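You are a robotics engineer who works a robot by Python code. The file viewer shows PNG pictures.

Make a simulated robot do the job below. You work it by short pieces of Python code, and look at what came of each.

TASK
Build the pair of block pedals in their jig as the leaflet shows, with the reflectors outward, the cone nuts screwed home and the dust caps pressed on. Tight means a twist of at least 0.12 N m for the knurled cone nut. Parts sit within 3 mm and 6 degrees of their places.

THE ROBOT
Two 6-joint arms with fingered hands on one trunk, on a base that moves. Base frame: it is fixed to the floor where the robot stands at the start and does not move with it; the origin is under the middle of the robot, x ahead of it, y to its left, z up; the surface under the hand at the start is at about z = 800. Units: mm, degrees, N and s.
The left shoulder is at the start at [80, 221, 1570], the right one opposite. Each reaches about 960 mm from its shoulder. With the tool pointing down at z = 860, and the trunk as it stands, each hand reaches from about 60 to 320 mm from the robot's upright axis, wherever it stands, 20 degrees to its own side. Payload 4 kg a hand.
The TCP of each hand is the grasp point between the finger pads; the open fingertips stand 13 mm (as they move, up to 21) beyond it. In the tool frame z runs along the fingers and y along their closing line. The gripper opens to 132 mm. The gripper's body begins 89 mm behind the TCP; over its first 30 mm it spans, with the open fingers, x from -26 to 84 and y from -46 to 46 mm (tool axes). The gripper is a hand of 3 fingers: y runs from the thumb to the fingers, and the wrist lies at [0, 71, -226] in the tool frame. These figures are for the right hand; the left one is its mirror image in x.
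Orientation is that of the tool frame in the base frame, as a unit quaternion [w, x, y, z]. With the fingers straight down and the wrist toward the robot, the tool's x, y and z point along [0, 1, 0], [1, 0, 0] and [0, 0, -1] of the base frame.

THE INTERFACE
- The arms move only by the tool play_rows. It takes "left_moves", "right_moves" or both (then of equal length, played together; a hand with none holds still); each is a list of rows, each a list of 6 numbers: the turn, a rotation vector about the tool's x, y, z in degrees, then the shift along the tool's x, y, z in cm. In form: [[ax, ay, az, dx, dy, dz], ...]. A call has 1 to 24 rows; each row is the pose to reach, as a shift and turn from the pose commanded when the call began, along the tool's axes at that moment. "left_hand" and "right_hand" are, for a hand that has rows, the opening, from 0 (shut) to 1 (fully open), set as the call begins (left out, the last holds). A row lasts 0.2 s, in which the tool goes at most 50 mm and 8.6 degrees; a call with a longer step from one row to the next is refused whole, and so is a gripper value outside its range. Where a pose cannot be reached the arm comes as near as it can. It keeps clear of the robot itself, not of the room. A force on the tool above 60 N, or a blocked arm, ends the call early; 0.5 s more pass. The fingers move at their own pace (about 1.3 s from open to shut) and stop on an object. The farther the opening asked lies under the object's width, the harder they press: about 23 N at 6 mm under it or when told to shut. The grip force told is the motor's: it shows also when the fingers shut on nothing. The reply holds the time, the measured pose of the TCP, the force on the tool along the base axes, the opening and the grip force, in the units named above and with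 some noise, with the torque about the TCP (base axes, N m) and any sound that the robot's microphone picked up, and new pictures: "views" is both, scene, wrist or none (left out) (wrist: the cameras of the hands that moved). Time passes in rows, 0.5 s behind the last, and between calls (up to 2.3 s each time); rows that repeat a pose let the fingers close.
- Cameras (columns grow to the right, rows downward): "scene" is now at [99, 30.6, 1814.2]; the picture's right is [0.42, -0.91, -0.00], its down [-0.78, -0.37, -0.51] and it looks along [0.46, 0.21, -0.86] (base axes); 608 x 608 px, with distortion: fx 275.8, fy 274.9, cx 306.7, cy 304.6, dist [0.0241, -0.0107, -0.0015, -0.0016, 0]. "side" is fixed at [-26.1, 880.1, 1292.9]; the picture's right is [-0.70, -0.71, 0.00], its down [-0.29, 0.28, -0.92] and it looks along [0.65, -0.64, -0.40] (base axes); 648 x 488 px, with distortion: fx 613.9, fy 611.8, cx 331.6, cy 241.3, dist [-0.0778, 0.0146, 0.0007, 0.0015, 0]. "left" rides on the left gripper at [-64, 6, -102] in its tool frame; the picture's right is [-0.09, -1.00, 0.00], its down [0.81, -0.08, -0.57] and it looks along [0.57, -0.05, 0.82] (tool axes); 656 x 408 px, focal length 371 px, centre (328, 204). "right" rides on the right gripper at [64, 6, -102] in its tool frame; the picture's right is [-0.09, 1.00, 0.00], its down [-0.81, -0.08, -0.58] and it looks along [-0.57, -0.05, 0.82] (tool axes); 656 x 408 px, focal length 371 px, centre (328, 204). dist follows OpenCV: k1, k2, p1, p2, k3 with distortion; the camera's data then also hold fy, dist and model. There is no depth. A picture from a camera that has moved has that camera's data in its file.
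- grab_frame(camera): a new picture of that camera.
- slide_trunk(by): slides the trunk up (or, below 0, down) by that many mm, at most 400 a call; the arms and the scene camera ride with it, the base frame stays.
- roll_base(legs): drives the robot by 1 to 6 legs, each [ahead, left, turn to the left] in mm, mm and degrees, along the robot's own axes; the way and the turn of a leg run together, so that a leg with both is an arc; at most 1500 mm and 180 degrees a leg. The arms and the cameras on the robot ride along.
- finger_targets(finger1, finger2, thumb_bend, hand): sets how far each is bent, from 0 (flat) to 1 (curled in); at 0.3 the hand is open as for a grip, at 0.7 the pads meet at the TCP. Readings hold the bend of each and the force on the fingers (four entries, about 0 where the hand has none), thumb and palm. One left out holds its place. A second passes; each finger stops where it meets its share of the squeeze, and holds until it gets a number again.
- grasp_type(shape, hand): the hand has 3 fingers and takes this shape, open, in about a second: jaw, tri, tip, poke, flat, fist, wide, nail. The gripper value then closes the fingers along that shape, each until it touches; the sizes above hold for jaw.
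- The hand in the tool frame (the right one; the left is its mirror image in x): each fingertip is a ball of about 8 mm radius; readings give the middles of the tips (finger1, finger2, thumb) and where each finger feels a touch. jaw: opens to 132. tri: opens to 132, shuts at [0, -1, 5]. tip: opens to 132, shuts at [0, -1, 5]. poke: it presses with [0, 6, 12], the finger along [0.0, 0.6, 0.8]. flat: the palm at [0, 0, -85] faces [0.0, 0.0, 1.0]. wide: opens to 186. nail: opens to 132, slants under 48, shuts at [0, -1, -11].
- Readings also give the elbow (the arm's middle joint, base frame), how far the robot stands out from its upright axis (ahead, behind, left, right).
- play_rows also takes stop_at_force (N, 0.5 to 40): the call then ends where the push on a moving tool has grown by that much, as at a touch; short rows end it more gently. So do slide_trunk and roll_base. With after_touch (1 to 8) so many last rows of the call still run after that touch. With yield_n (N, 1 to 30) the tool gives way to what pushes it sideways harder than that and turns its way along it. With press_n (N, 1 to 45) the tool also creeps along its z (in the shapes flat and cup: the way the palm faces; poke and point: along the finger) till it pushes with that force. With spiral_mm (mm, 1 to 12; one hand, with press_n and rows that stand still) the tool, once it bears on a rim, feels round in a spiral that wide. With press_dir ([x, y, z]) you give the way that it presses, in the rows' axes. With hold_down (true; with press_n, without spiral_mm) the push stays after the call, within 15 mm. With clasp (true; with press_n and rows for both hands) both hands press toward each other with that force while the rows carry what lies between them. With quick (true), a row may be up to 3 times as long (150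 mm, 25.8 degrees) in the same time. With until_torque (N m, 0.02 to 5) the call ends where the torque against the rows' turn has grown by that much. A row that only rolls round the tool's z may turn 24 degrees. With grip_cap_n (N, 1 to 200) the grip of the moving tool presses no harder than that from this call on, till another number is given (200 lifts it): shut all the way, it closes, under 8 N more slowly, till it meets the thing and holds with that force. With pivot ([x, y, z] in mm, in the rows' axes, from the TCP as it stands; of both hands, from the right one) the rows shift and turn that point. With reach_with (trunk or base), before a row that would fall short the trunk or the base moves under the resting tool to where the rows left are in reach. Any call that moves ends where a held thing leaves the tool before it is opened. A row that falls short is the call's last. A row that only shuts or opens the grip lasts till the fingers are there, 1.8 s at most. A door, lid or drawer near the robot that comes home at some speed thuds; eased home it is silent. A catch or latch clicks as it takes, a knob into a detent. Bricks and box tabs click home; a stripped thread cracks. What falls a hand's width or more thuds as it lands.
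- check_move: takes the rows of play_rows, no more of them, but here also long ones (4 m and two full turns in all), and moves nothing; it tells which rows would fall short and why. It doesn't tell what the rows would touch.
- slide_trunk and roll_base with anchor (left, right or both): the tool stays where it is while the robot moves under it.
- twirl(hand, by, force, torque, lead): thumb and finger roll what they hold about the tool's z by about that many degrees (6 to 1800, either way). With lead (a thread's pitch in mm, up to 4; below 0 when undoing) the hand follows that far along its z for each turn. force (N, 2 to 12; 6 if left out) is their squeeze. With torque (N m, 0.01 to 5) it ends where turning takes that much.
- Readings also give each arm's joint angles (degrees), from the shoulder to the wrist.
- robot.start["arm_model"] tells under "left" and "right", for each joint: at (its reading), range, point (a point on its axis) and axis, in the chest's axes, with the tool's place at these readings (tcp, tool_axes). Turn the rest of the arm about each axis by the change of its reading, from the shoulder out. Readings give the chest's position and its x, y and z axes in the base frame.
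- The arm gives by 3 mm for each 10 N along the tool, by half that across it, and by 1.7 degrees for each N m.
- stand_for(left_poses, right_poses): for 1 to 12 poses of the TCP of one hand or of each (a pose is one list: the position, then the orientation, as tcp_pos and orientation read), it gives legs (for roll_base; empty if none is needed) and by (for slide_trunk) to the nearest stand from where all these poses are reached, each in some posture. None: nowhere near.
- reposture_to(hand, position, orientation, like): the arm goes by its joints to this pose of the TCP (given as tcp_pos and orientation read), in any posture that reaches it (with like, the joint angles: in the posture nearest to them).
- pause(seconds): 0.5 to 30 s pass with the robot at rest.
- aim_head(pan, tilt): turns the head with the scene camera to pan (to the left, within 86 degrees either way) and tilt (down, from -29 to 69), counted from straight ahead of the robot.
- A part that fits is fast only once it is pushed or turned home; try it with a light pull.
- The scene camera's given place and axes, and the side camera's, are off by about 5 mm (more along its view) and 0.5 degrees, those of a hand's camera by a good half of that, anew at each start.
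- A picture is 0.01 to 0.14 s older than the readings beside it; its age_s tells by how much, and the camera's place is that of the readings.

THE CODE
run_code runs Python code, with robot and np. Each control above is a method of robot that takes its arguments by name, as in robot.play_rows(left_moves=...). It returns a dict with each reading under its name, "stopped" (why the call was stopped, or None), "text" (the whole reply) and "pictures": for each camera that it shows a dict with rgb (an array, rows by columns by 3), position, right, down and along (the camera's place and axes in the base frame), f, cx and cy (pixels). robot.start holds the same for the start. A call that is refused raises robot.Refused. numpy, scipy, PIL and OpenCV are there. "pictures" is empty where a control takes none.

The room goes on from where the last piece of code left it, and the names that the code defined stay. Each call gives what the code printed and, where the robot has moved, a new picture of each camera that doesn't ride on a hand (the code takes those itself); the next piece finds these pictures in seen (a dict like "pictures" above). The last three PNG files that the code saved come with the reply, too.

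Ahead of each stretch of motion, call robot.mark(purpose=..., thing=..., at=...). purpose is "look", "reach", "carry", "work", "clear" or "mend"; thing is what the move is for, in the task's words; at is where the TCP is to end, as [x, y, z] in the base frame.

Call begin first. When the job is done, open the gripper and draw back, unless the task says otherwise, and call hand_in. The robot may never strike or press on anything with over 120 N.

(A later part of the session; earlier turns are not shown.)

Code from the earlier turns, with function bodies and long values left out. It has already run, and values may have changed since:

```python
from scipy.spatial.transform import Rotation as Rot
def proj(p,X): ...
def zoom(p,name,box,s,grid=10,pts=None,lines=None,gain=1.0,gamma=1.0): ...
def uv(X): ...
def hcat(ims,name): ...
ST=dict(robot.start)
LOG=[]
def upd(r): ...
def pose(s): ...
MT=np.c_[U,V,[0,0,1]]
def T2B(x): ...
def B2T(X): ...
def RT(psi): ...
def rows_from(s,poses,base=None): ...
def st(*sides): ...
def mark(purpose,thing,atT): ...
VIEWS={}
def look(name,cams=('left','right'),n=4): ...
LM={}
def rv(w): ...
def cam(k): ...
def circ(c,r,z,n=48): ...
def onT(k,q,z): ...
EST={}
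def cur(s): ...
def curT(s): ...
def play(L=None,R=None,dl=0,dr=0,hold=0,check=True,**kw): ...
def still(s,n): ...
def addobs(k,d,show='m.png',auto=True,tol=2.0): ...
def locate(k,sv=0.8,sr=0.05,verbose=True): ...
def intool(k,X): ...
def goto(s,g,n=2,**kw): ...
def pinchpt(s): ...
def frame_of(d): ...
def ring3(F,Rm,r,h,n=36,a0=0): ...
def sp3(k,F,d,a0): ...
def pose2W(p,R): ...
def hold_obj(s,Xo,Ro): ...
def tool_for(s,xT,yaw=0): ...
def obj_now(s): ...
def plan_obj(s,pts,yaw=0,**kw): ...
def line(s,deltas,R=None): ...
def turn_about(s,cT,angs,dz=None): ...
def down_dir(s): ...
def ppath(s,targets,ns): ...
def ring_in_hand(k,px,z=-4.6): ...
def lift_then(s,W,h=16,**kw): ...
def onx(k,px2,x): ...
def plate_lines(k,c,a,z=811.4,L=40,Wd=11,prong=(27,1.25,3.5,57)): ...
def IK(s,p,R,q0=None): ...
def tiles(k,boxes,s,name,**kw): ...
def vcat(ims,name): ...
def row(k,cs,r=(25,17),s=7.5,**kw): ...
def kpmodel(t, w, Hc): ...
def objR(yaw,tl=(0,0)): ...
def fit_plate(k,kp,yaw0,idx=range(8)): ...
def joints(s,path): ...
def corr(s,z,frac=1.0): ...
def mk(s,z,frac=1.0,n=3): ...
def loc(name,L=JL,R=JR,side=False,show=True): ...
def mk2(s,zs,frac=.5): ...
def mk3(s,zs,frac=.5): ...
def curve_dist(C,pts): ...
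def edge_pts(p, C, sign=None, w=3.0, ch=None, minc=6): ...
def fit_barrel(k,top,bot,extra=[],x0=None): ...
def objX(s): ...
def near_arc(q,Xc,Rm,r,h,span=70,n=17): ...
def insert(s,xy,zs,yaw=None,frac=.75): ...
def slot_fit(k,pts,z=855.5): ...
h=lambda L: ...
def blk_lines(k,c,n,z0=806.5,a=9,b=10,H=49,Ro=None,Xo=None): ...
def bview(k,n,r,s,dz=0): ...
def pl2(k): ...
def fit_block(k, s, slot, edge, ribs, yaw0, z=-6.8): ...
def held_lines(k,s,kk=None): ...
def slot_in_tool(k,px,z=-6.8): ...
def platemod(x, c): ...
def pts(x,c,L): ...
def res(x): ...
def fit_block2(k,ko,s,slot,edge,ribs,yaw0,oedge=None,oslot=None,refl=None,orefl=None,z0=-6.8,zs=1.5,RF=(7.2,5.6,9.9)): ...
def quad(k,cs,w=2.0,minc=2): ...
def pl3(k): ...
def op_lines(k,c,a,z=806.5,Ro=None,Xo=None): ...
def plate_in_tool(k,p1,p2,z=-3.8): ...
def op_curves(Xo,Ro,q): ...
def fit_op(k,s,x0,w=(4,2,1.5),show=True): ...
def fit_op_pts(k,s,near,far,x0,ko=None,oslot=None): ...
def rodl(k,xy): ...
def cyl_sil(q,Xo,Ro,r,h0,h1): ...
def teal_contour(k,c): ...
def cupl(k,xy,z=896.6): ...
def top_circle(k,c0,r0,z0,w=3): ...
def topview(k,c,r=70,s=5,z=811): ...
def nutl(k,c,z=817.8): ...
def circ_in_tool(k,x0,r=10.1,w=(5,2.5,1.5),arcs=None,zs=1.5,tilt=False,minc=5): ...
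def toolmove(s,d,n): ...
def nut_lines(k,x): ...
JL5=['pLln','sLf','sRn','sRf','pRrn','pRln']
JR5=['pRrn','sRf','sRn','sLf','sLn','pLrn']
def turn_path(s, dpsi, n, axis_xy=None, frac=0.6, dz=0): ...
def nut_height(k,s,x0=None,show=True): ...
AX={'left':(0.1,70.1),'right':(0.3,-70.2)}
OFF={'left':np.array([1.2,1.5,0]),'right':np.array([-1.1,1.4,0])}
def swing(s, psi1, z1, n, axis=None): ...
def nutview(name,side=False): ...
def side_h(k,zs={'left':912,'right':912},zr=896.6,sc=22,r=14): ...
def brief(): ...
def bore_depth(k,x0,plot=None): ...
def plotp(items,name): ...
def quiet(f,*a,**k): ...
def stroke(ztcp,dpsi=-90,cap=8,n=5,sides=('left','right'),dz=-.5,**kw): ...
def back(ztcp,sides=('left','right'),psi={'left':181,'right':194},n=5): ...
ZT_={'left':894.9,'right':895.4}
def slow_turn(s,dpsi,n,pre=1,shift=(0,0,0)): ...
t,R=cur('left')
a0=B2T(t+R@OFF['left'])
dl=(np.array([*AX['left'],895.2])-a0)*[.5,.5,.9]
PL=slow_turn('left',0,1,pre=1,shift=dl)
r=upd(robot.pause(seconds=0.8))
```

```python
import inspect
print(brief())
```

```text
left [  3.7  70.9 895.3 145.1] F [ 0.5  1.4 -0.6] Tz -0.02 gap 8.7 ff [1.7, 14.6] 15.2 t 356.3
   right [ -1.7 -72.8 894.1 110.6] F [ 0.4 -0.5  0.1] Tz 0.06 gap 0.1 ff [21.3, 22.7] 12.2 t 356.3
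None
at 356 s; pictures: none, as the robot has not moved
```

```python
look('x0',('left','right','side'))
from PIL import Image
print(VIEWS['x0_l']['rgb'].shape)
ims=[Image.fromarray(np.clip(VIEWS[k]['rgb'],0,255).astype(np.uint8)).resize((1312,816),Image.LANCZOS) for k in('x0_l','x0_r')]
ims[0].save('a.png'); ims[1].save('b.png')
im=Image.fromarray(np.clip(VIEWS['x0_side']['rgb'],0,255).astype(np.uint8)); im.resize((1296,976),Image.LANCZOS).save('c.png')
print(ST['text'])
```

```text
(408, 656, 3)
time_s: 356.3
left_tcp_pos: [609.4, 332.5, 895.3]
left_orientation: [0.002, -0.555, 0.832, 0.001]
left_wrist_force: [0.2, 1.5, -0.6]
left_mean force: [-0.03, 0.33, -0.29]
left_wrist_torque: [0.01, 0.0, -0.02]
left_finger_gap: 8.7
left_grasp_force: 19.9
left_shape: nail
left_bend: [0.75, 0.71, 0.55]
left_finger forces: [1.7, 14.6, 0.1, 0.0, 15.2, 0.0]
left_fingertips: [[-12.0, 7.7, -12.1], [11.9, 16.0, -11.0], [0.4, -12.1, -13.0]]
left_touch: [[-5.1, 5.6, -12.4], [9.4, 12.3, -10.9], [1.8, -6.1, -12.9]]
left_joint angles: [18.5, -6.8, 0.0, 104.2, 33.5, -75.0, 121.2]
left_elbow: [256.1, 166.3, 1114.9]
right_tcp_pos: [634.8, 190.9, 894.1]
right_orientation: [0.0, -0.284, 0.959, 0.004]
right_wrist_force: [0.5, -0.4, 0.1]
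right_mean force: [0.98, 0.29, 0.01]
right_wrist_torque: [-0.03, -0.03, 0.06]
right_finger_gap: 0.1
right_grasp_force: 14.2
right_shape: nail
right_bend: [0.76, 0.76, 0.6]
right_finger forces: [21.3, 22.7, 0.0, 0.0, 12.2, 0.0]
right_fingertips: [[11.2, 5.2, -13.4], [-12.4, 5.5, -13.2], [0.5, -3.7, -14.6]]
right_touch: [[9.7, 10.2, -13.2], [-9.7, 9.1, -13.1], [0.0, -1.6, -15.4]]
right_joint angles: [-51.4, 28.1, 0.0, 58.4, -34.0, -107.7, -60.6]
right_elbow: [462.0, -65.4, 1179.8]
trunk travel left (down, up): [-745.0, 95.0]
robot x, y, heading: [246.4, -63.4, 15.4]
stands out: [521.0, 290.0, 393.0, 320.0]
chest position: [245.1, -64.4, 1493.0]
chest axes: [[0.9646, 0.2637, -0.002], [-0.2637, 0.9646, -0.0013], [0.0016, 0.0018, 1.0]]
head pan, tilt: [25.1, 59.5]
at 356 s; pictures: a.png, b.png, c.png
```

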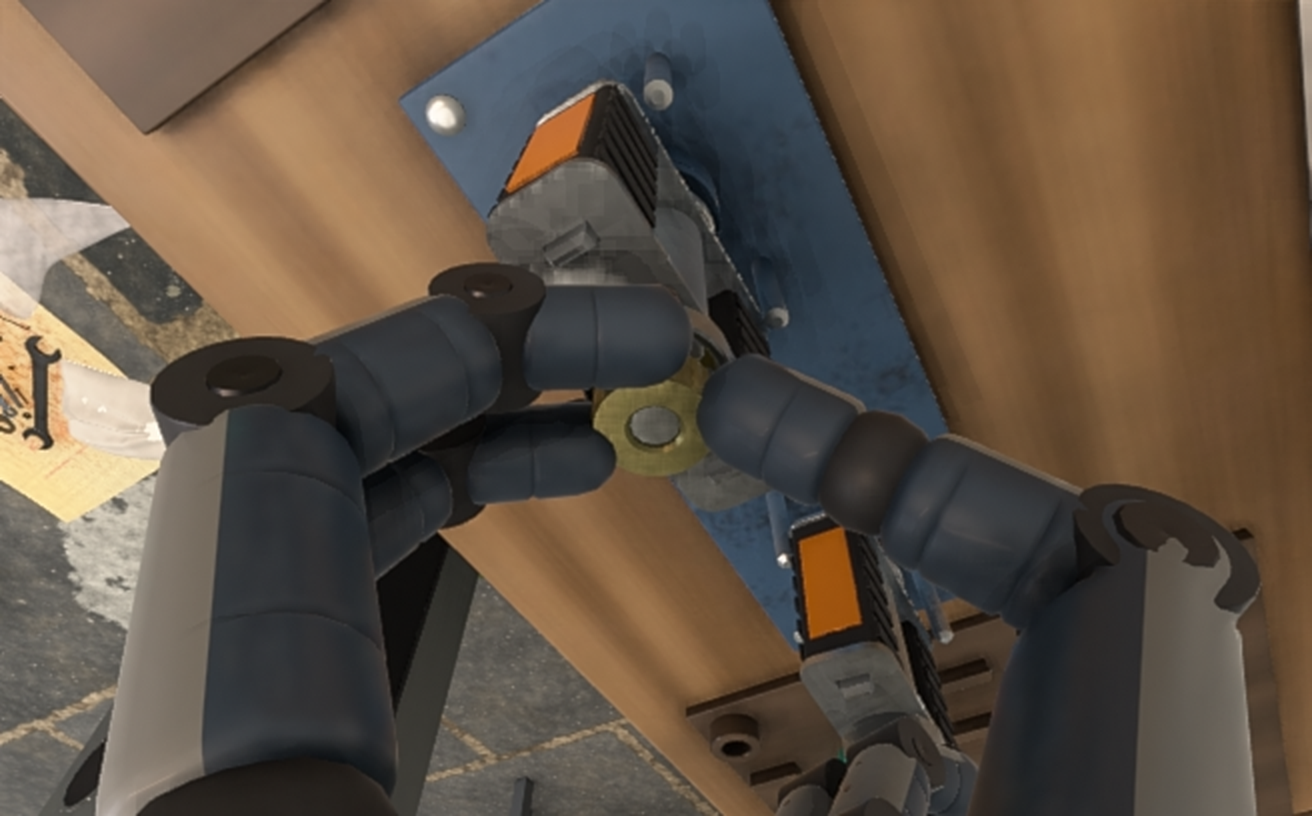

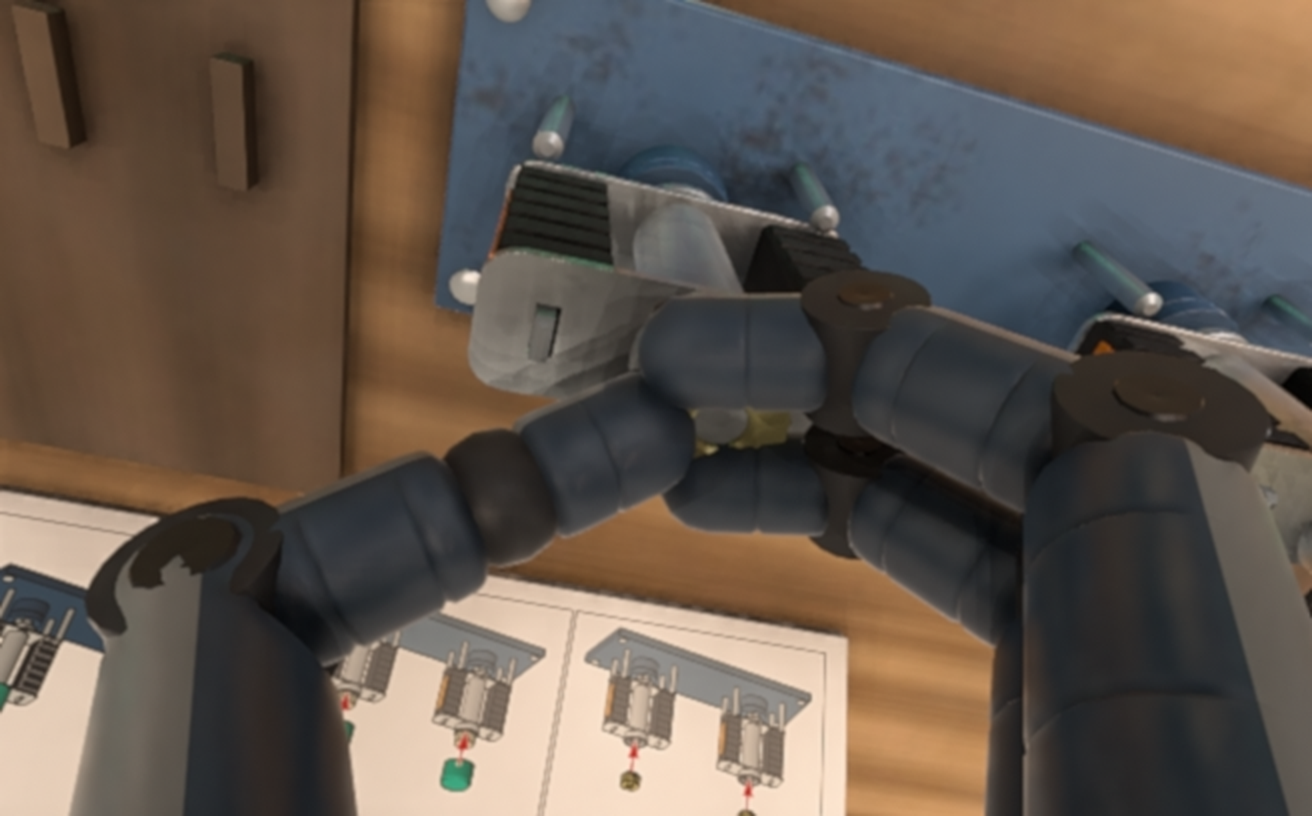

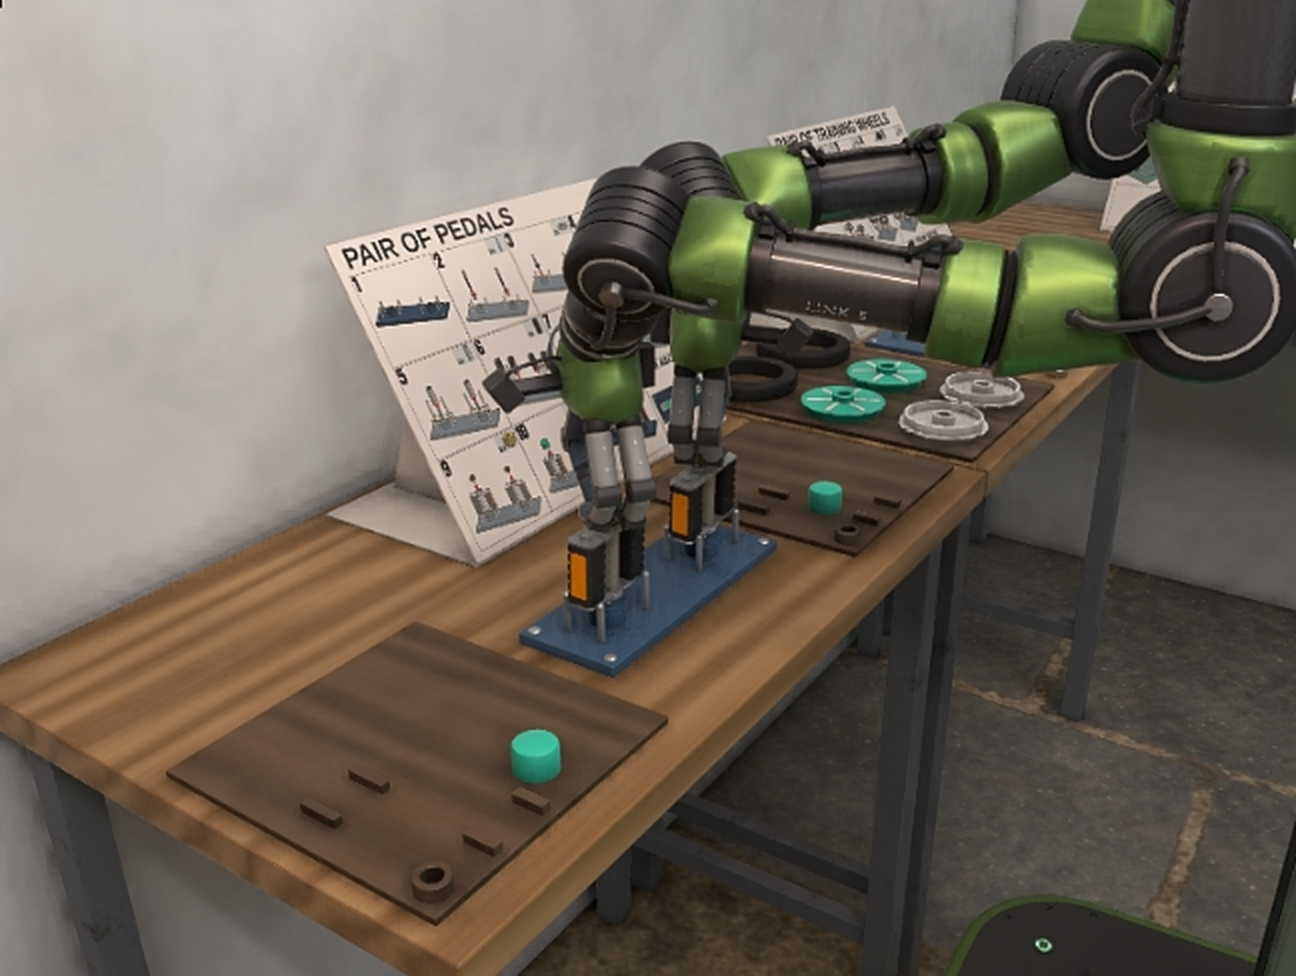

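```python
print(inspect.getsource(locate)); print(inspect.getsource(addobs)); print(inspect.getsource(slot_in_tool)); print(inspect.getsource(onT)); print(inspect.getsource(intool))
print(JL5,JR5); print({k:np.round(B2T(v),1) for k,v in LM.items() if abs(B2T(v)[1])<160 and abs(B2T(v)[0])<60})
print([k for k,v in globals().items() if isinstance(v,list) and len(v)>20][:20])
```

```text
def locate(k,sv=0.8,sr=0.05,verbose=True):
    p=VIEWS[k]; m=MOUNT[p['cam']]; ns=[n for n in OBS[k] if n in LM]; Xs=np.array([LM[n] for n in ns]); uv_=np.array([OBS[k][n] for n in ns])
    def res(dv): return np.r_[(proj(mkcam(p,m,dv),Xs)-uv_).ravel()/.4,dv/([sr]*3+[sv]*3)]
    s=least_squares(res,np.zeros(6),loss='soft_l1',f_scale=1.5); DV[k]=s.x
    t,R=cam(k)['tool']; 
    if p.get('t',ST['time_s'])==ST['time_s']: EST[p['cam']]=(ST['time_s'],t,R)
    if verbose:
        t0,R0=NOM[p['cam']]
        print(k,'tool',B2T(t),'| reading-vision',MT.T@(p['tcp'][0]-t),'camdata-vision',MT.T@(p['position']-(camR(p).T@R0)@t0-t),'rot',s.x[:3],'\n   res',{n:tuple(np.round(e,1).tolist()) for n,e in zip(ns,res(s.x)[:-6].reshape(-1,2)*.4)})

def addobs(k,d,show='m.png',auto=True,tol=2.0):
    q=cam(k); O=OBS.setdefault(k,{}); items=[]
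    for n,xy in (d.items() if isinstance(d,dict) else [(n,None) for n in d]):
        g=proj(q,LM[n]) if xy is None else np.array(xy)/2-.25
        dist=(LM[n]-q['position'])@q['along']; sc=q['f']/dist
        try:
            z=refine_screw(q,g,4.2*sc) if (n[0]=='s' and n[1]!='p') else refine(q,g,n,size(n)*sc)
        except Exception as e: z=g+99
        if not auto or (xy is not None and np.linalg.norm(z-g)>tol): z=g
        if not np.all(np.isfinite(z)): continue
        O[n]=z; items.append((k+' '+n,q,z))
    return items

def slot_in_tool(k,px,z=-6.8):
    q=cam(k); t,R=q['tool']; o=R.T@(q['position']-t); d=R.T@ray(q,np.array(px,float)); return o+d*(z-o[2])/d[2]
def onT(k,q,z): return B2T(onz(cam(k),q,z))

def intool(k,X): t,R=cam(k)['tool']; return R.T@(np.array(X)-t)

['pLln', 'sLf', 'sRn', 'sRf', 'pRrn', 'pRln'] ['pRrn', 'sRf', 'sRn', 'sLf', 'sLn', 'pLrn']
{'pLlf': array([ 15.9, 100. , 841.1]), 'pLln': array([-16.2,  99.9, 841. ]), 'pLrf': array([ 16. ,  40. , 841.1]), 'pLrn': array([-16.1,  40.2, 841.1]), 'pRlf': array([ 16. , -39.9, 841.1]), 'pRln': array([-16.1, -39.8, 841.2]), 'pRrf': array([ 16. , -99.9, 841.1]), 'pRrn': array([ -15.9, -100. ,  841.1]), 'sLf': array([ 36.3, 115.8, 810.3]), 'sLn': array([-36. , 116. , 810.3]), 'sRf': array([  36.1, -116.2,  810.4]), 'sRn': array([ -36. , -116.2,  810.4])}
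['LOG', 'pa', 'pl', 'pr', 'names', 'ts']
at 356 s; pictures: none, as the robot has not moved
```

```python
loc('x1',['sLf','pLlf','pLrf','pRlf','pRrf'],['pRrn','pRln','pLrn','sRn','sRf'],show=True)
for k in('x1_l','x1_r'): print(curT('left' if k[-1]=='l' else 'right'))
x,C=circ_in_tool('x1_l',[4,2,-13.5],arcs=[(-60,60)],zs=1); t,R=cam('x1_l')['tool']; print('left nut',B2T(t+R@x[:3]))
print('left rod',onT('x1_l',(654/2-.25,426/2-.25),908),'prong',onT('x1_l',(572/2-.25,240/2-.25),894.5))
print('right prong',onT('x1_r',(543/2-.25,333/2-.25),894.5),'rod',onT('x1_r',(718/2-.25,421/2-.25),908))
print(type(LOG[-1]),len(LOG))
for r in LOG[-14:]:
    try: print(r['time_s'],r['stopped'],[ (r[s+'_finger_gap'],r[s+'_finger forces'],r[s+'_wrist_torque'][2],np.array(r[s+'_fingertips'])[:,1].tolist()) for s in('left','right')])
    except Exception as e: print(str(r)[:300])
```

```text
x1_l tool [  1.75  70.66 893.25] | reading-vision [1.99 0.28 2.05] camdata-vision [ 1.2  -0.92  0.72] rot [ 0.    0.01 -0.  ] 
   res {'pLlf': (0.5, -0.1), 'pLrf': (-0.7, 0.7), 'pRlf': (-3.8, -0.8), 'pRrf': (1.3, 0.1)}
x1_r tool [ -0.43 -72.77 893.97] | reading-vision [-1.31 -0.05  0.13] camdata-vision [ 0.35 -1.31 -0.51] rot [-0.    0.01 -0.  ] 
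   res {'pRrn': (0.4, 0.7), 'pRln': (-0.3, 0.1), 'pLrn': (0.2, -0.1), 'sRf': (-0.4, -1.5)}
[  1.75  70.66 893.25 145.04]
[ -0.43 -72.77 893.97 110.61]
x1_l [  5.37   2.56 -13.41   0.     0.  ] rms 0.29
left nut [ -3.46  67.71 906.64]
left rod [ -2.83  68.92 908.  ] prong [ -1.28  97.43 894.5 ]
right prong [ -2.95 -92.95 894.5 ] rod [ -2.95 -65.79 908.  ]
<class 'dict'> 125
321.4 None [(28.9, [0.0, 0.1, 0.1, 0.1, 0.1, 0.1], -0.03, [22.0, 21.7, -24.0]), (26.8, [0.0, 0.0, 0.1, 0.1, 0.1, 0.0], -0.03, [21.7, 22.1, -22.5])]
324.2 stopped in row 6 (left hand): the torque grew by the amount asked; the commanded pose is now the measured one [(11.4, [6.6, 5.1, 0.0, 0.1, 8.2, 0.1], 0.07, [13.7, 12.3, -15.1]), (10.0, [3.1, 5.1, 0.1, 0.1, 7.1, 0.0], 0.0, [12.6, 13.0, -14.4])]
326.8 None [(27.0, [0.1, 0.0, 0.0, 0.0, 0.0, 0.0], 0.03, [22.2, 21.6, -23.8]), (27.6, [0.0, 0.1, 0.0, 0.0, 0.0, 0.1], -0.04, [22.1, 21.9, -23.5])]
329.1 None [(27.0, [0.1, 0.0, 0.0, 0.0, 0.0, 0.0], -0.02, [22.2, 21.6, -23.8]), (9.0, [1.2, 7.4, 0.0, 0.0, 6.7, 0.0], 0.0, [9.8, 15.2, -14.6])]
331.7 None [(27.0, [0.0, 0.0, 0.1, 0.0, 0.1, 0.1], 0.0, [22.2, 21.6, -23.8]), (28.2, [0.0, 0.0, 0.1, 0.1, 0.0, 0.0], -0.01, [21.6, 21.5, -22.3])]
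334.9 None [(27.0, [0.1, 0.0, 0.0, 0.0, 0.1, 0.1], 0.02, [22.2, 21.6, -23.8]), (11.6, [4.0, 5.6, 0.0, 0.1, 6.3, 0.0], 0.02, [12.2, 15.1, -14.1])]
337.7 None [(27.0, [0.0, 0.0, 0.0, 0.0, 0.1, 0.1], 0.01, [22.2, 21.6, -23.8]), (28.0, [0.0, 0.0, 0.1, 0.0, 0.0, 0.0], 0.02, [21.7, 22.4, -23.2])]
340.3 None [(27.0, [0.1, 0.0, 0.0, 0.1, 0.0, 0.1], 0.0, [22.2, 21.6, -23.8]), (11.6, [5.4, 6.5, 0.1, 0.0, 7.8, 0.0], 0.08, [12.2, 15.1, -13.5])]
343.0 None [(27.0, [0.0, 0.0, 0.0, 0.0, 0.1, 0.1], -0.04, [22.2, 21.6, -23.8]), (27.7, [0.1, 0.0, 0.0, 0.0, 0.0, 0.1], 0.01, [21.9, 21.5, -22.4])]
345.6 None [(27.0, [0.1, 0.0, 0.0, 0.1, 0.0, 0.1], 0.02, [22.2, 21.6, -23.8]), (10.6, [2.8, 7.5, 0.0, 0.1, 7.6, 0.0], 0.05, [10.4, 15.7, -13.5])]
348.3 None [(27.0, [0.1, 0.0, 0.0, 0.1, 0.1, 0.1], 0.02, [22.2, 21.6, -23.8]), (27.9, [0.0, 0.0, 0.0, 0.1, 0.0, 0.0], -0.01, [21.9, 22.5, -22.9])]
350.8 stopped in row 5 (right hand): the torque grew by the amount asked; the commanded pose is now the measured one [(27.0, [0.0, 0.0, 0.1, 0.0, 0.0, 0.0], 0.03, [22.2, 21.6, -23.8]), (10.1, [4.9, 6.5, 0.0, 0.0, 8.0, 0.0], 0.06, [12.2, 15.4, -13.5])]
355.5 None [(8.7, [1.6, 12.1, 0.0, 0.0, 12.2, 0.0], 0.0, [7.7, 16.0, -12.1]), (1.7, [20.2, 18.3, 0.1, 0.0, 16.1, 0.0], 0.16, [5.4, 11.7, -7.5])]
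356.3 None [(8.7, [1.7, 14.6, 0.1, 0.0, 15.2, 0.0], -0.02, [7.7, 16.0, -12.1]), (0.1, [21.3, 22.7, 0.0, 0.0, 12.2, 0.0], 0.06, [5.2, 5.5, -3.7])]
at 356 s; pictures: m.png
```

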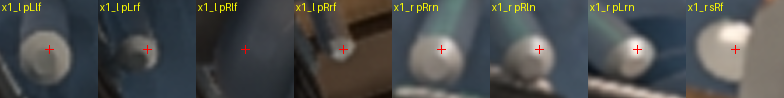

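```python
EST.pop('left',None)
for r in LOG[-3:]:
    s='right'; R=Rot.from_quat(np.roll(r[s+'_orientation'],-1)).as_matrix(); F=np.array(r[s+'_wrist_force']); Tq=np.array(r[s+'_wrist_torque'])
    print(r['time_s'],'F tool',np.round(R.T@F,1),'T',Tq,'touch',r[s+'_touch'],'bend',r[s+'_bend'],'tips',r[s+'_fingertips'])
print(LOG[-4]['right_bend'],LOG[-4]['right_fingertips'])
for s,psis in(('right',[100,92,85,75,65]),('left',[100,90,80])):
    t,R=cur(s); c=curT(s)
    for p in psis:
        rows=rows_from(s,[(t,RT(p))],cur(s)); print(s,p,robot.check_move(**{s+'_moves':rows})['text'][:220].replace('\n',' '))
```

```text
350.8 F tool [-0.2  0.8  0.8] T [0.01 0.   0.06] touch [[6.9, 7.8, -12.3], [-8.1, 11.3, -11.2], [1.2, -6.1, -11.6]] bend [0.73, 0.71, 0.54] tips [[12.0, 12.2, -10.5], [-12.0, 15.4, -11.1], [-0.3, -13.5, -11.6]]
355.5 F tool [-2.4  0.3 -0.2] T [ 0.08 -0.03  0.16] touch [[9.2, 7.2, -11.7], [-9.2, 9.3, -7.5], [-0.1, -2.4, -13.5]] bend [0.76, 0.73, 0.59] tips [[12.2, 5.4, -11.9], [-12.6, 11.7, -11.1], [0.3, -7.5, -14.3]]
356.3 F tool [-0.2 -0.6 -0.1] T [-0.03 -0.03  0.06] touch [[9.7, 10.2, -13.2], [-9.7, 9.1, -13.1], [0.0, -1.6, -15.4]] bend [0.76, 0.76, 0.6] tips [[11.2, 5.2, -13.4], [-12.4, 5.5, -13.2], [0.5, -3.7, -14.6]]
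[0.67, 0.67, 0.48] [[12.7, 21.9, -11.2], [-11.9, 22.5, -11.6], [-0.9, -22.9, -11.5]]
right 100 every row is in reach right fingertips at the last pose, as now bent (base frame): [[623.0, 191.0, 907.0], [644.0, 201.0, 907.0], [637.0, 187.0, 909.0]]
right 92 every row is in reach right fingertips at the last pose, as now bent (base frame): [[623.0, 193.0, 907.0], [646.0, 200.0, 907.0], [637.0, 187.0, 909.0]]
right 85 every row is in reach right fingertips at the last pose, as now bent (base frame): [[623.0, 194.0, 907.0], [647.0, 198.0, 907.0], [636.0, 187.0, 909.0]]
right 75 right hand would fall short: row 1 (row 1: joint 5 at its end (1 is at the shoulder); short by 1.0 mm and 12.0 degrees; the last pose is in reach with the trunk moved by 50.0 mm; with reach_with the robot looks for a pla
right 65 right hand would fall short: row 1 (row 1: joint 5 at its end (1 is at the shoulder); short by 2.0 mm and 22.0 degrees; the last pose is in reach with the trunk moved by 50.0 mm; with reach_with the robot looks for a pla
left 100 every row is in reach left fingertips at the last pose, as now bent (base frame): [[617.0, 343.0, 908.0], [591.0, 342.0, 907.0], [613.0, 320.0, 909.0]]
left 90 every row is in reach left fingertips at the last pose, as now bent (base frame): [[619.0, 341.0, 908.0], [593.0, 345.0, 907.0], [611.0, 320.0, 909.0]]
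left 80 every row is in reach left fingertips at the last pose, as now bent (base frame): [[620.0, 339.0, 908.0], [596.0, 347.0, 907.0], [609.0, 320.0, 909.0]]
at 356 s; pictures: scene, side
```

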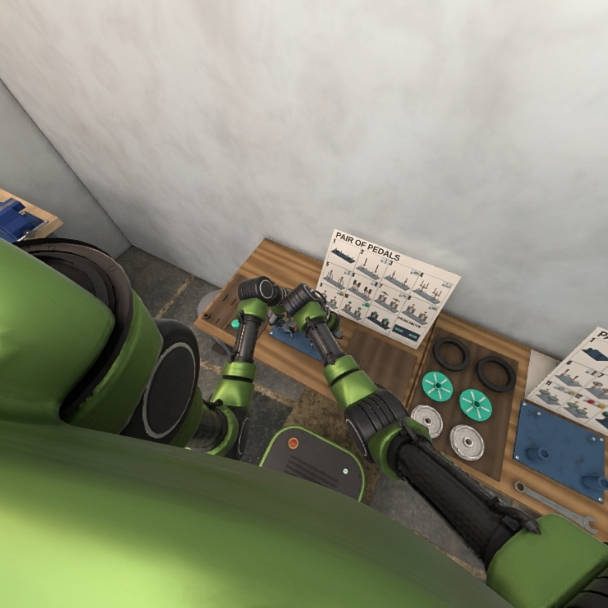

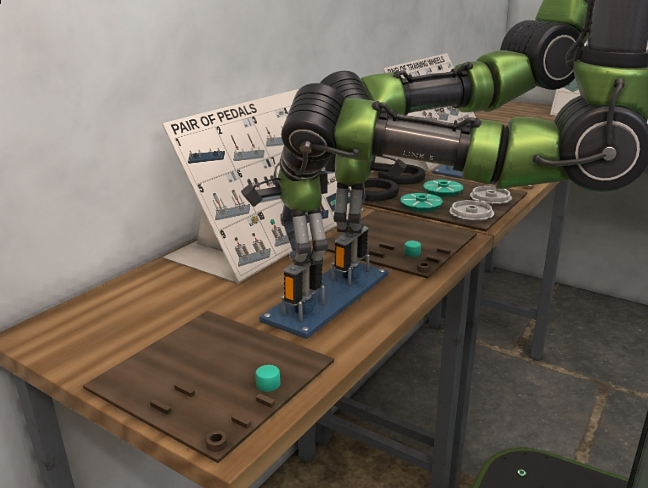

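```python
def turn_nut(s,off,dpsi,n,shift=(0,0,0),ns=3,pre=0):
    t,R=cur(s); off=np.array(off,float); a=t+R@off; out=[(t,R)]*pre
    for i in range(1,n+1):
        Rn=rv([0,0,np.radians(dpsi*i/n)])@R; out.append((a+MT@np.array(shift,float)*min(1,i/ns)-Rn@off,Rn))
    return out
L=turn_nut('left',(4.8,2.3,0),-40,8,shift=(1,1.2,0))
R_=turn_nut('right',(0,9.6,0),0,8,shift=(3.3,-4.6,0),ns=2)
mark('work','left cone nut: tighten',B2T(L[-1][0]))
play(L,R_,until_torque=.17); brief()
for s in('left','right'): print(s,ST[s+'_fingertips'],ST[s+'_touch'],ST[s+'_wrist_torque'])
look('x2',('left','right','side'))
hcat([zoom(VIEWS['x2_l'],None,(220,20,440,280),3.2,gamma=.7),zoom(VIEWS['x2_r'],None,(220,20,440,280),3.2,gamma=.7)],'a.png')
```

```text
>> ['stopped in row 6 (left hand): the torque grew by the amount asked; the commanded pose is now the measured one']
   left [  6.1  70.1 894.6 123.3] F [0.4 0.3 0.3] Tz 0.08 gap 8.6 ff [1.6, 18.5] 19.6 t 358.1
   right [  2.6 -76.9 894.8 110.5] F [-0.5  0.6  0.3] Tz -0.04 gap 0.1 ff [24.7, 24.2] 9.0 t 358.1
left [[-11.4, 5.9, -11.3], [12.0, 15.8, -12.1], [-0.9, -11.3, -14.6]] [[-5.6, 4.0, -11.2], [9.3, 12.4, -12.0], [3.1, -6.3, -12.9]] [0.02, 0.07, 0.08]
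right [[12.0, 5.6, -12.7], [-12.0, 6.9, -12.9], [-0.8, -3.8, -14.4]] [[9.1, 9.3, -11.1], [-8.1, 10.3, -11.6], [0.5, -1.7, -13.9]] [0.0, 0.0, -0.04]
at 358 s; pictures: scene, side, a.png
```

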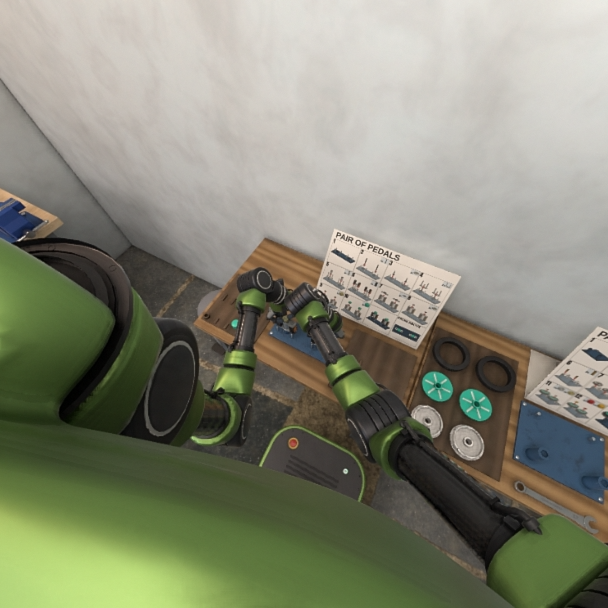

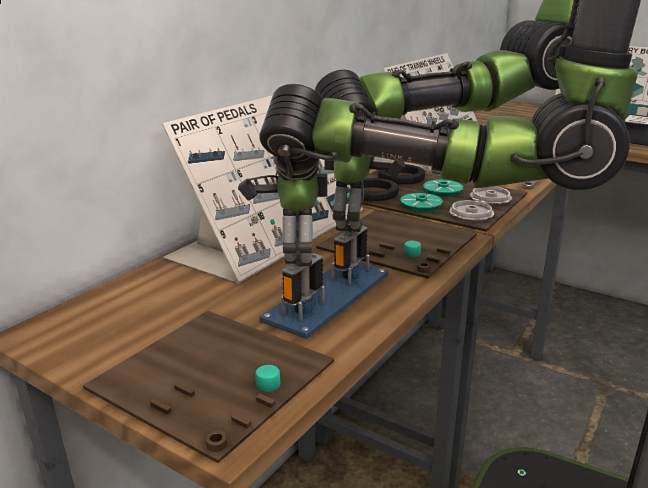

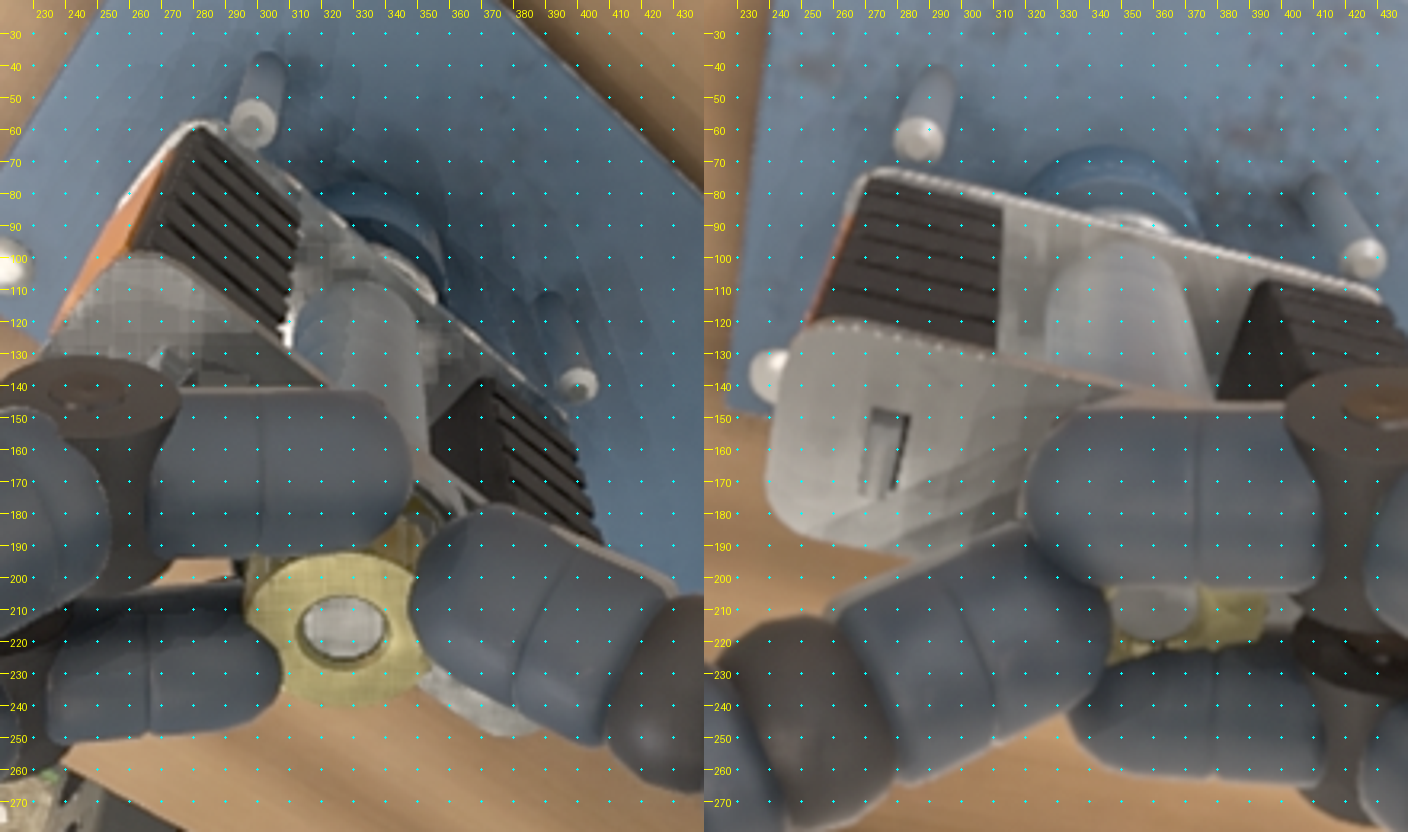

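```python
L=turn_nut('left',(5.0,2.3,0),-20,5)
R_=turn_nut('right',(0,9.6,0),0,5,shift=(.6,-1.6,0),ns=1)
mark('work','left cone nut: tighten',B2T(L[-1][0]))
play(L,R_,until_torque=.13,right_hand=.085); brief()
for s in('left','right'): print(s,ST[s+'_fingertips'],ST[s+'_touch'],ST[s+'_wrist_torque'],ST[s+'_wrist_force'])
look('x3',('left','right','side'))
hcat([zoom(VIEWS['x3_l'],None,(220,20,440,280),3.2,gamma=.7),zoom(VIEWS['x3_r'],None,(220,20,440,280),3.2,gamma=.7)],'a.png')
```

```text
>> ['stopped in row 4 (left hand): the torque grew by the amount asked; the commanded pose is now the measured one']
   left [  5.   69.  895.2 110.4] F [ 0.2 -1.1  0.5] Tz 0.18 gap 8.7 ff [1.3, 20.7] 21.1 t 359.6
   right [  3.5 -78.3 896.  110.5] F [ 0.8 -1.   1.5] Tz -0.01 gap 12.3 ff [24.7, 26.2] 0.0 t 359.6
left [[-11.4, 5.9, -11.3], [12.0, 15.8, -12.1], [-0.9, -11.3, -14.6]] [[-4.1, 5.7, -11.1], [8.8, 12.3, -12.1], [2.3, -7.4, -13.0]] [-0.01, 0.07, 0.18] [0.4, -1.0, 0.5]
right [[12.6, 14.0, -10.9], [-11.7, 14.7, -10.9], [-0.3, -14.1, -11.9]] [[8.6, 18.8, -11.2], [-9.6, 18.5, -10.8], None] [0.01, 0.0, -0.01] [1.0, -0.8, 1.5]
at 360 s; pictures: scene, side, a.png
```

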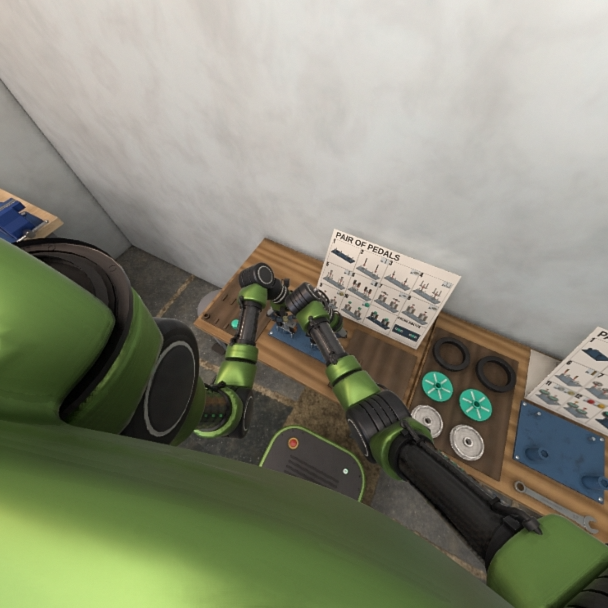

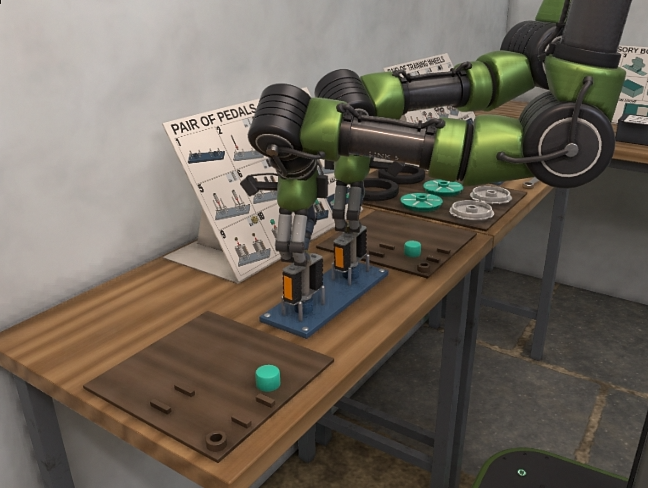

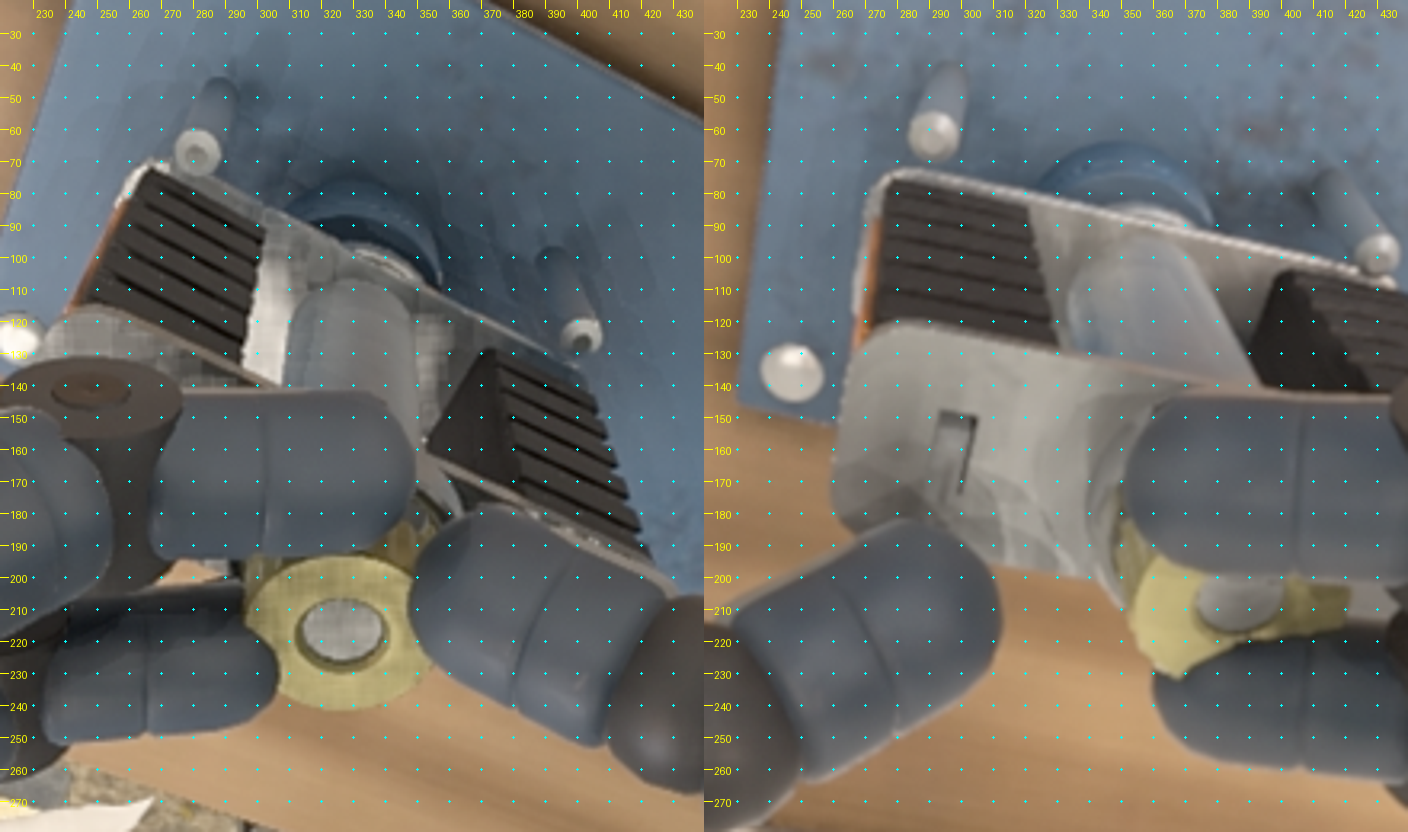

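```python
loc('x4',None,['pRrn','pRln','pLrn','sRf'],show=True)
k='x4_r'
print(curT('right'))
print('rod in tool',slot_in_tool(k,(386,208),z=-12.),'T',onT(k,(386,208),908),'prong',onT(k,(297,162),894.5))
zoom(VIEWS[k],'a.png',(240,40,480,280),4.5,gamma=.7,lines=[proj(cam(k),circ(AX['right'],10.1,908.9))],pts=[proj(cam(k),T2B([.3,-97.2,894.5]))])
t,R=pose('right'); off=np.array([0,16.,-11]); a=t+R@off+R@[0,-6,0]
for dpsi in(0,-12,-20):
    for tl in(-14,14):
        Rn=rv([0,0,np.radians(dpsi)])@R@rv([0,np.radians(tl),0]); rows=rows_from('right',[(a-Rn@off,Rn)],(t,R)); print(dpsi,tl,robot.check_move(right_moves=rows)['text'][:230].replace('\n',' '))
```

```text
x4_r tool [  5.1  -78.56 894.63] | reading-vision [-1.58  0.29  1.37] camdata-vision [-2.03 -0.93  0.08] rot [ 0.02  0.01 -0.05] 
   res {'pRrn': (0.2, -0.2), 'pRln': (-0.5, 0.8), 'pLrn': (0.1, 0.2), 'sRf': (0.2, -1.7)}
[  5.1  -78.56 894.63 110.59]
rod in tool [ -1.54  15.6  -12.  ] T [  0.29 -63.96 908.  ] prong [ -0.5  -91.36 894.5 ]
0 -14 every row is in reach right fingertips at the last pose, as now bent (base frame): [[628.0, 186.0, 903.0], [647.0, 200.0, 909.0], [653.0, 169.0, 906.0]]
0 14 every row is in reach right fingertips at the last pose, as now bent (base frame): [[628.0, 186.0, 909.0], [647.0, 200.0, 903.0], [653.0, 169.0, 906.0]]
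-12 -14 every row is in reach right fingertips at the last pose, as now bent (base frame): [[626.0, 188.0, 903.0], [648.0, 197.0, 909.0], [647.0, 166.0, 906.0]]
-12 14 every row is in reach right fingertips at the last pose, as now bent (base frame): [[626.0, 188.0, 909.0], [648.0, 197.0, 903.0], [647.0, 166.0, 906.0]]
-20 -14 every row is in reach right fingertips at the last pose, as now bent (base frame): [[625.0, 190.0, 903.0], [648.0, 196.0, 909.0], [643.0, 165.0, 906.0]]
-20 14 every row is in reach right fingertips at the last pose, as now bent (base frame): [[625.0, 190.0, 909.0], [648.0, 196.0, 903.0], [643.0, 165.0, 906.0]]
at 360 s; pictures: scene, side, m.png, a.png
```

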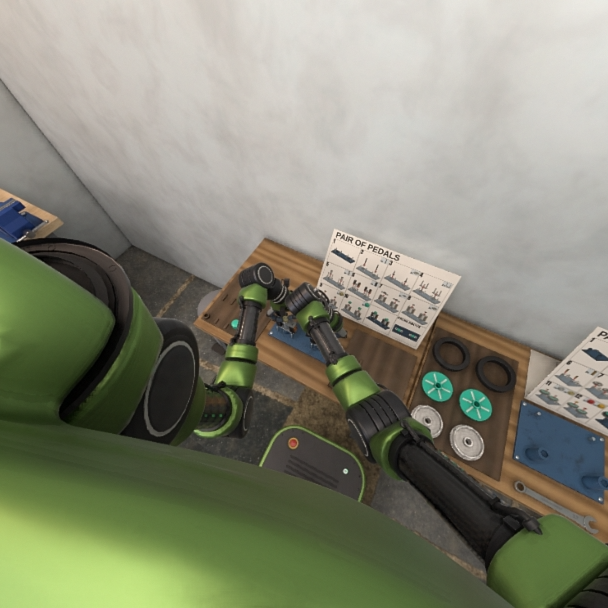

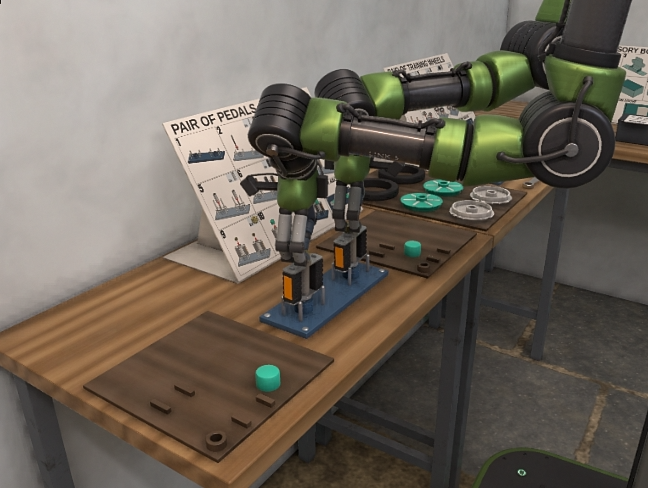

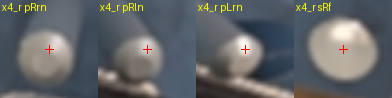

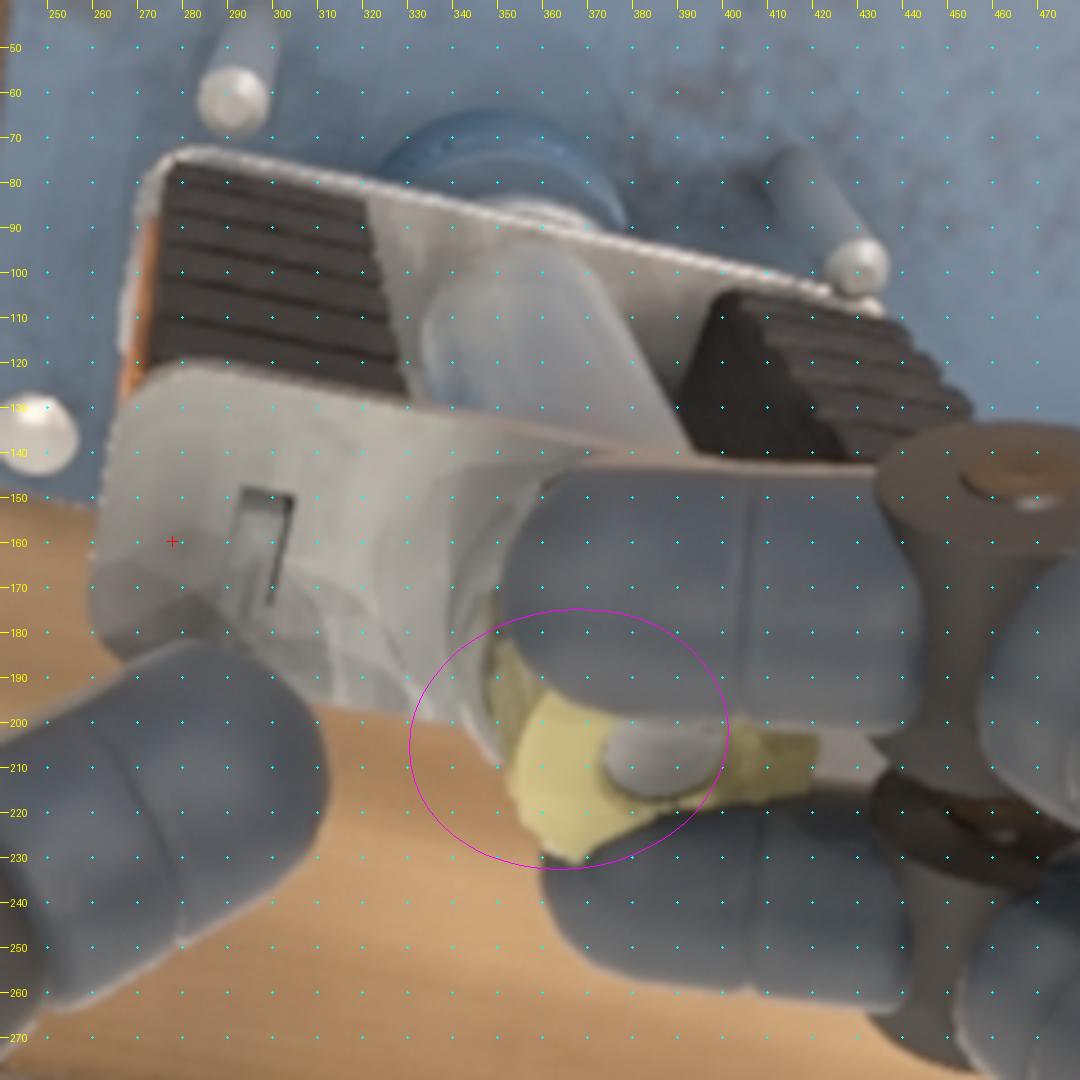

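```python
R_=turn_nut('right',(-0.5,15.6,0),0,2,shift=(0,-6.2,-.3),ns=2)
t,R=R_[-1]; off=np.array([-0.5,15.6,0]); a=t+R@off
for i in range(1,7):
    Rn=rv([0,0,np.radians(-21*i/6)])@R; R_.append((a-Rn@off,Rn))
mark('work','right cone nut: tighten',B2T(R_[-1][0]))
play(still('left',2),R_,until_torque=.2,left_hand=.22); brief()
for s in('right',): print(s,ST[s+'_fingertips'],ST[s+'_touch'],ST[s+'_wrist_torque'],ST[s+'_wrist_force'])
look('x5',('left','right','side'))
hcat([zoom(VIEWS['x5_l'],None,(220,20,440,280),3.2,gamma=.7),zoom(VIEWS['x5_r'],None,(220,20,440,280),3.2,gamma=.7)],'a.png')
```

```text
left [  4.7  69.3 895.3 110.2] F [-0.2 -0.6  0. ] Tz 0.02 gap 28.8 ff [0.0, 0.0] 0.0 t 362.3
   right [  1.1 -84.6 895.4  91.4] F [1.6 0.1 2.5] Tz 0.14 gap 10.8 ff [29.2, 31.1] 0.1 t 362.3
right [[12.1, 11.2, -11.7], [-11.8, 16.5, -10.4], [-0.3, -14.1, -11.9]] [[9.5, 14.9, -11.2], [-9.7, 15.2, -9.8], None] [0.03, -0.07, 0.14] [1.5, 0.4, 2.5]
at 362 s; pictures: scene, side, a.png
```

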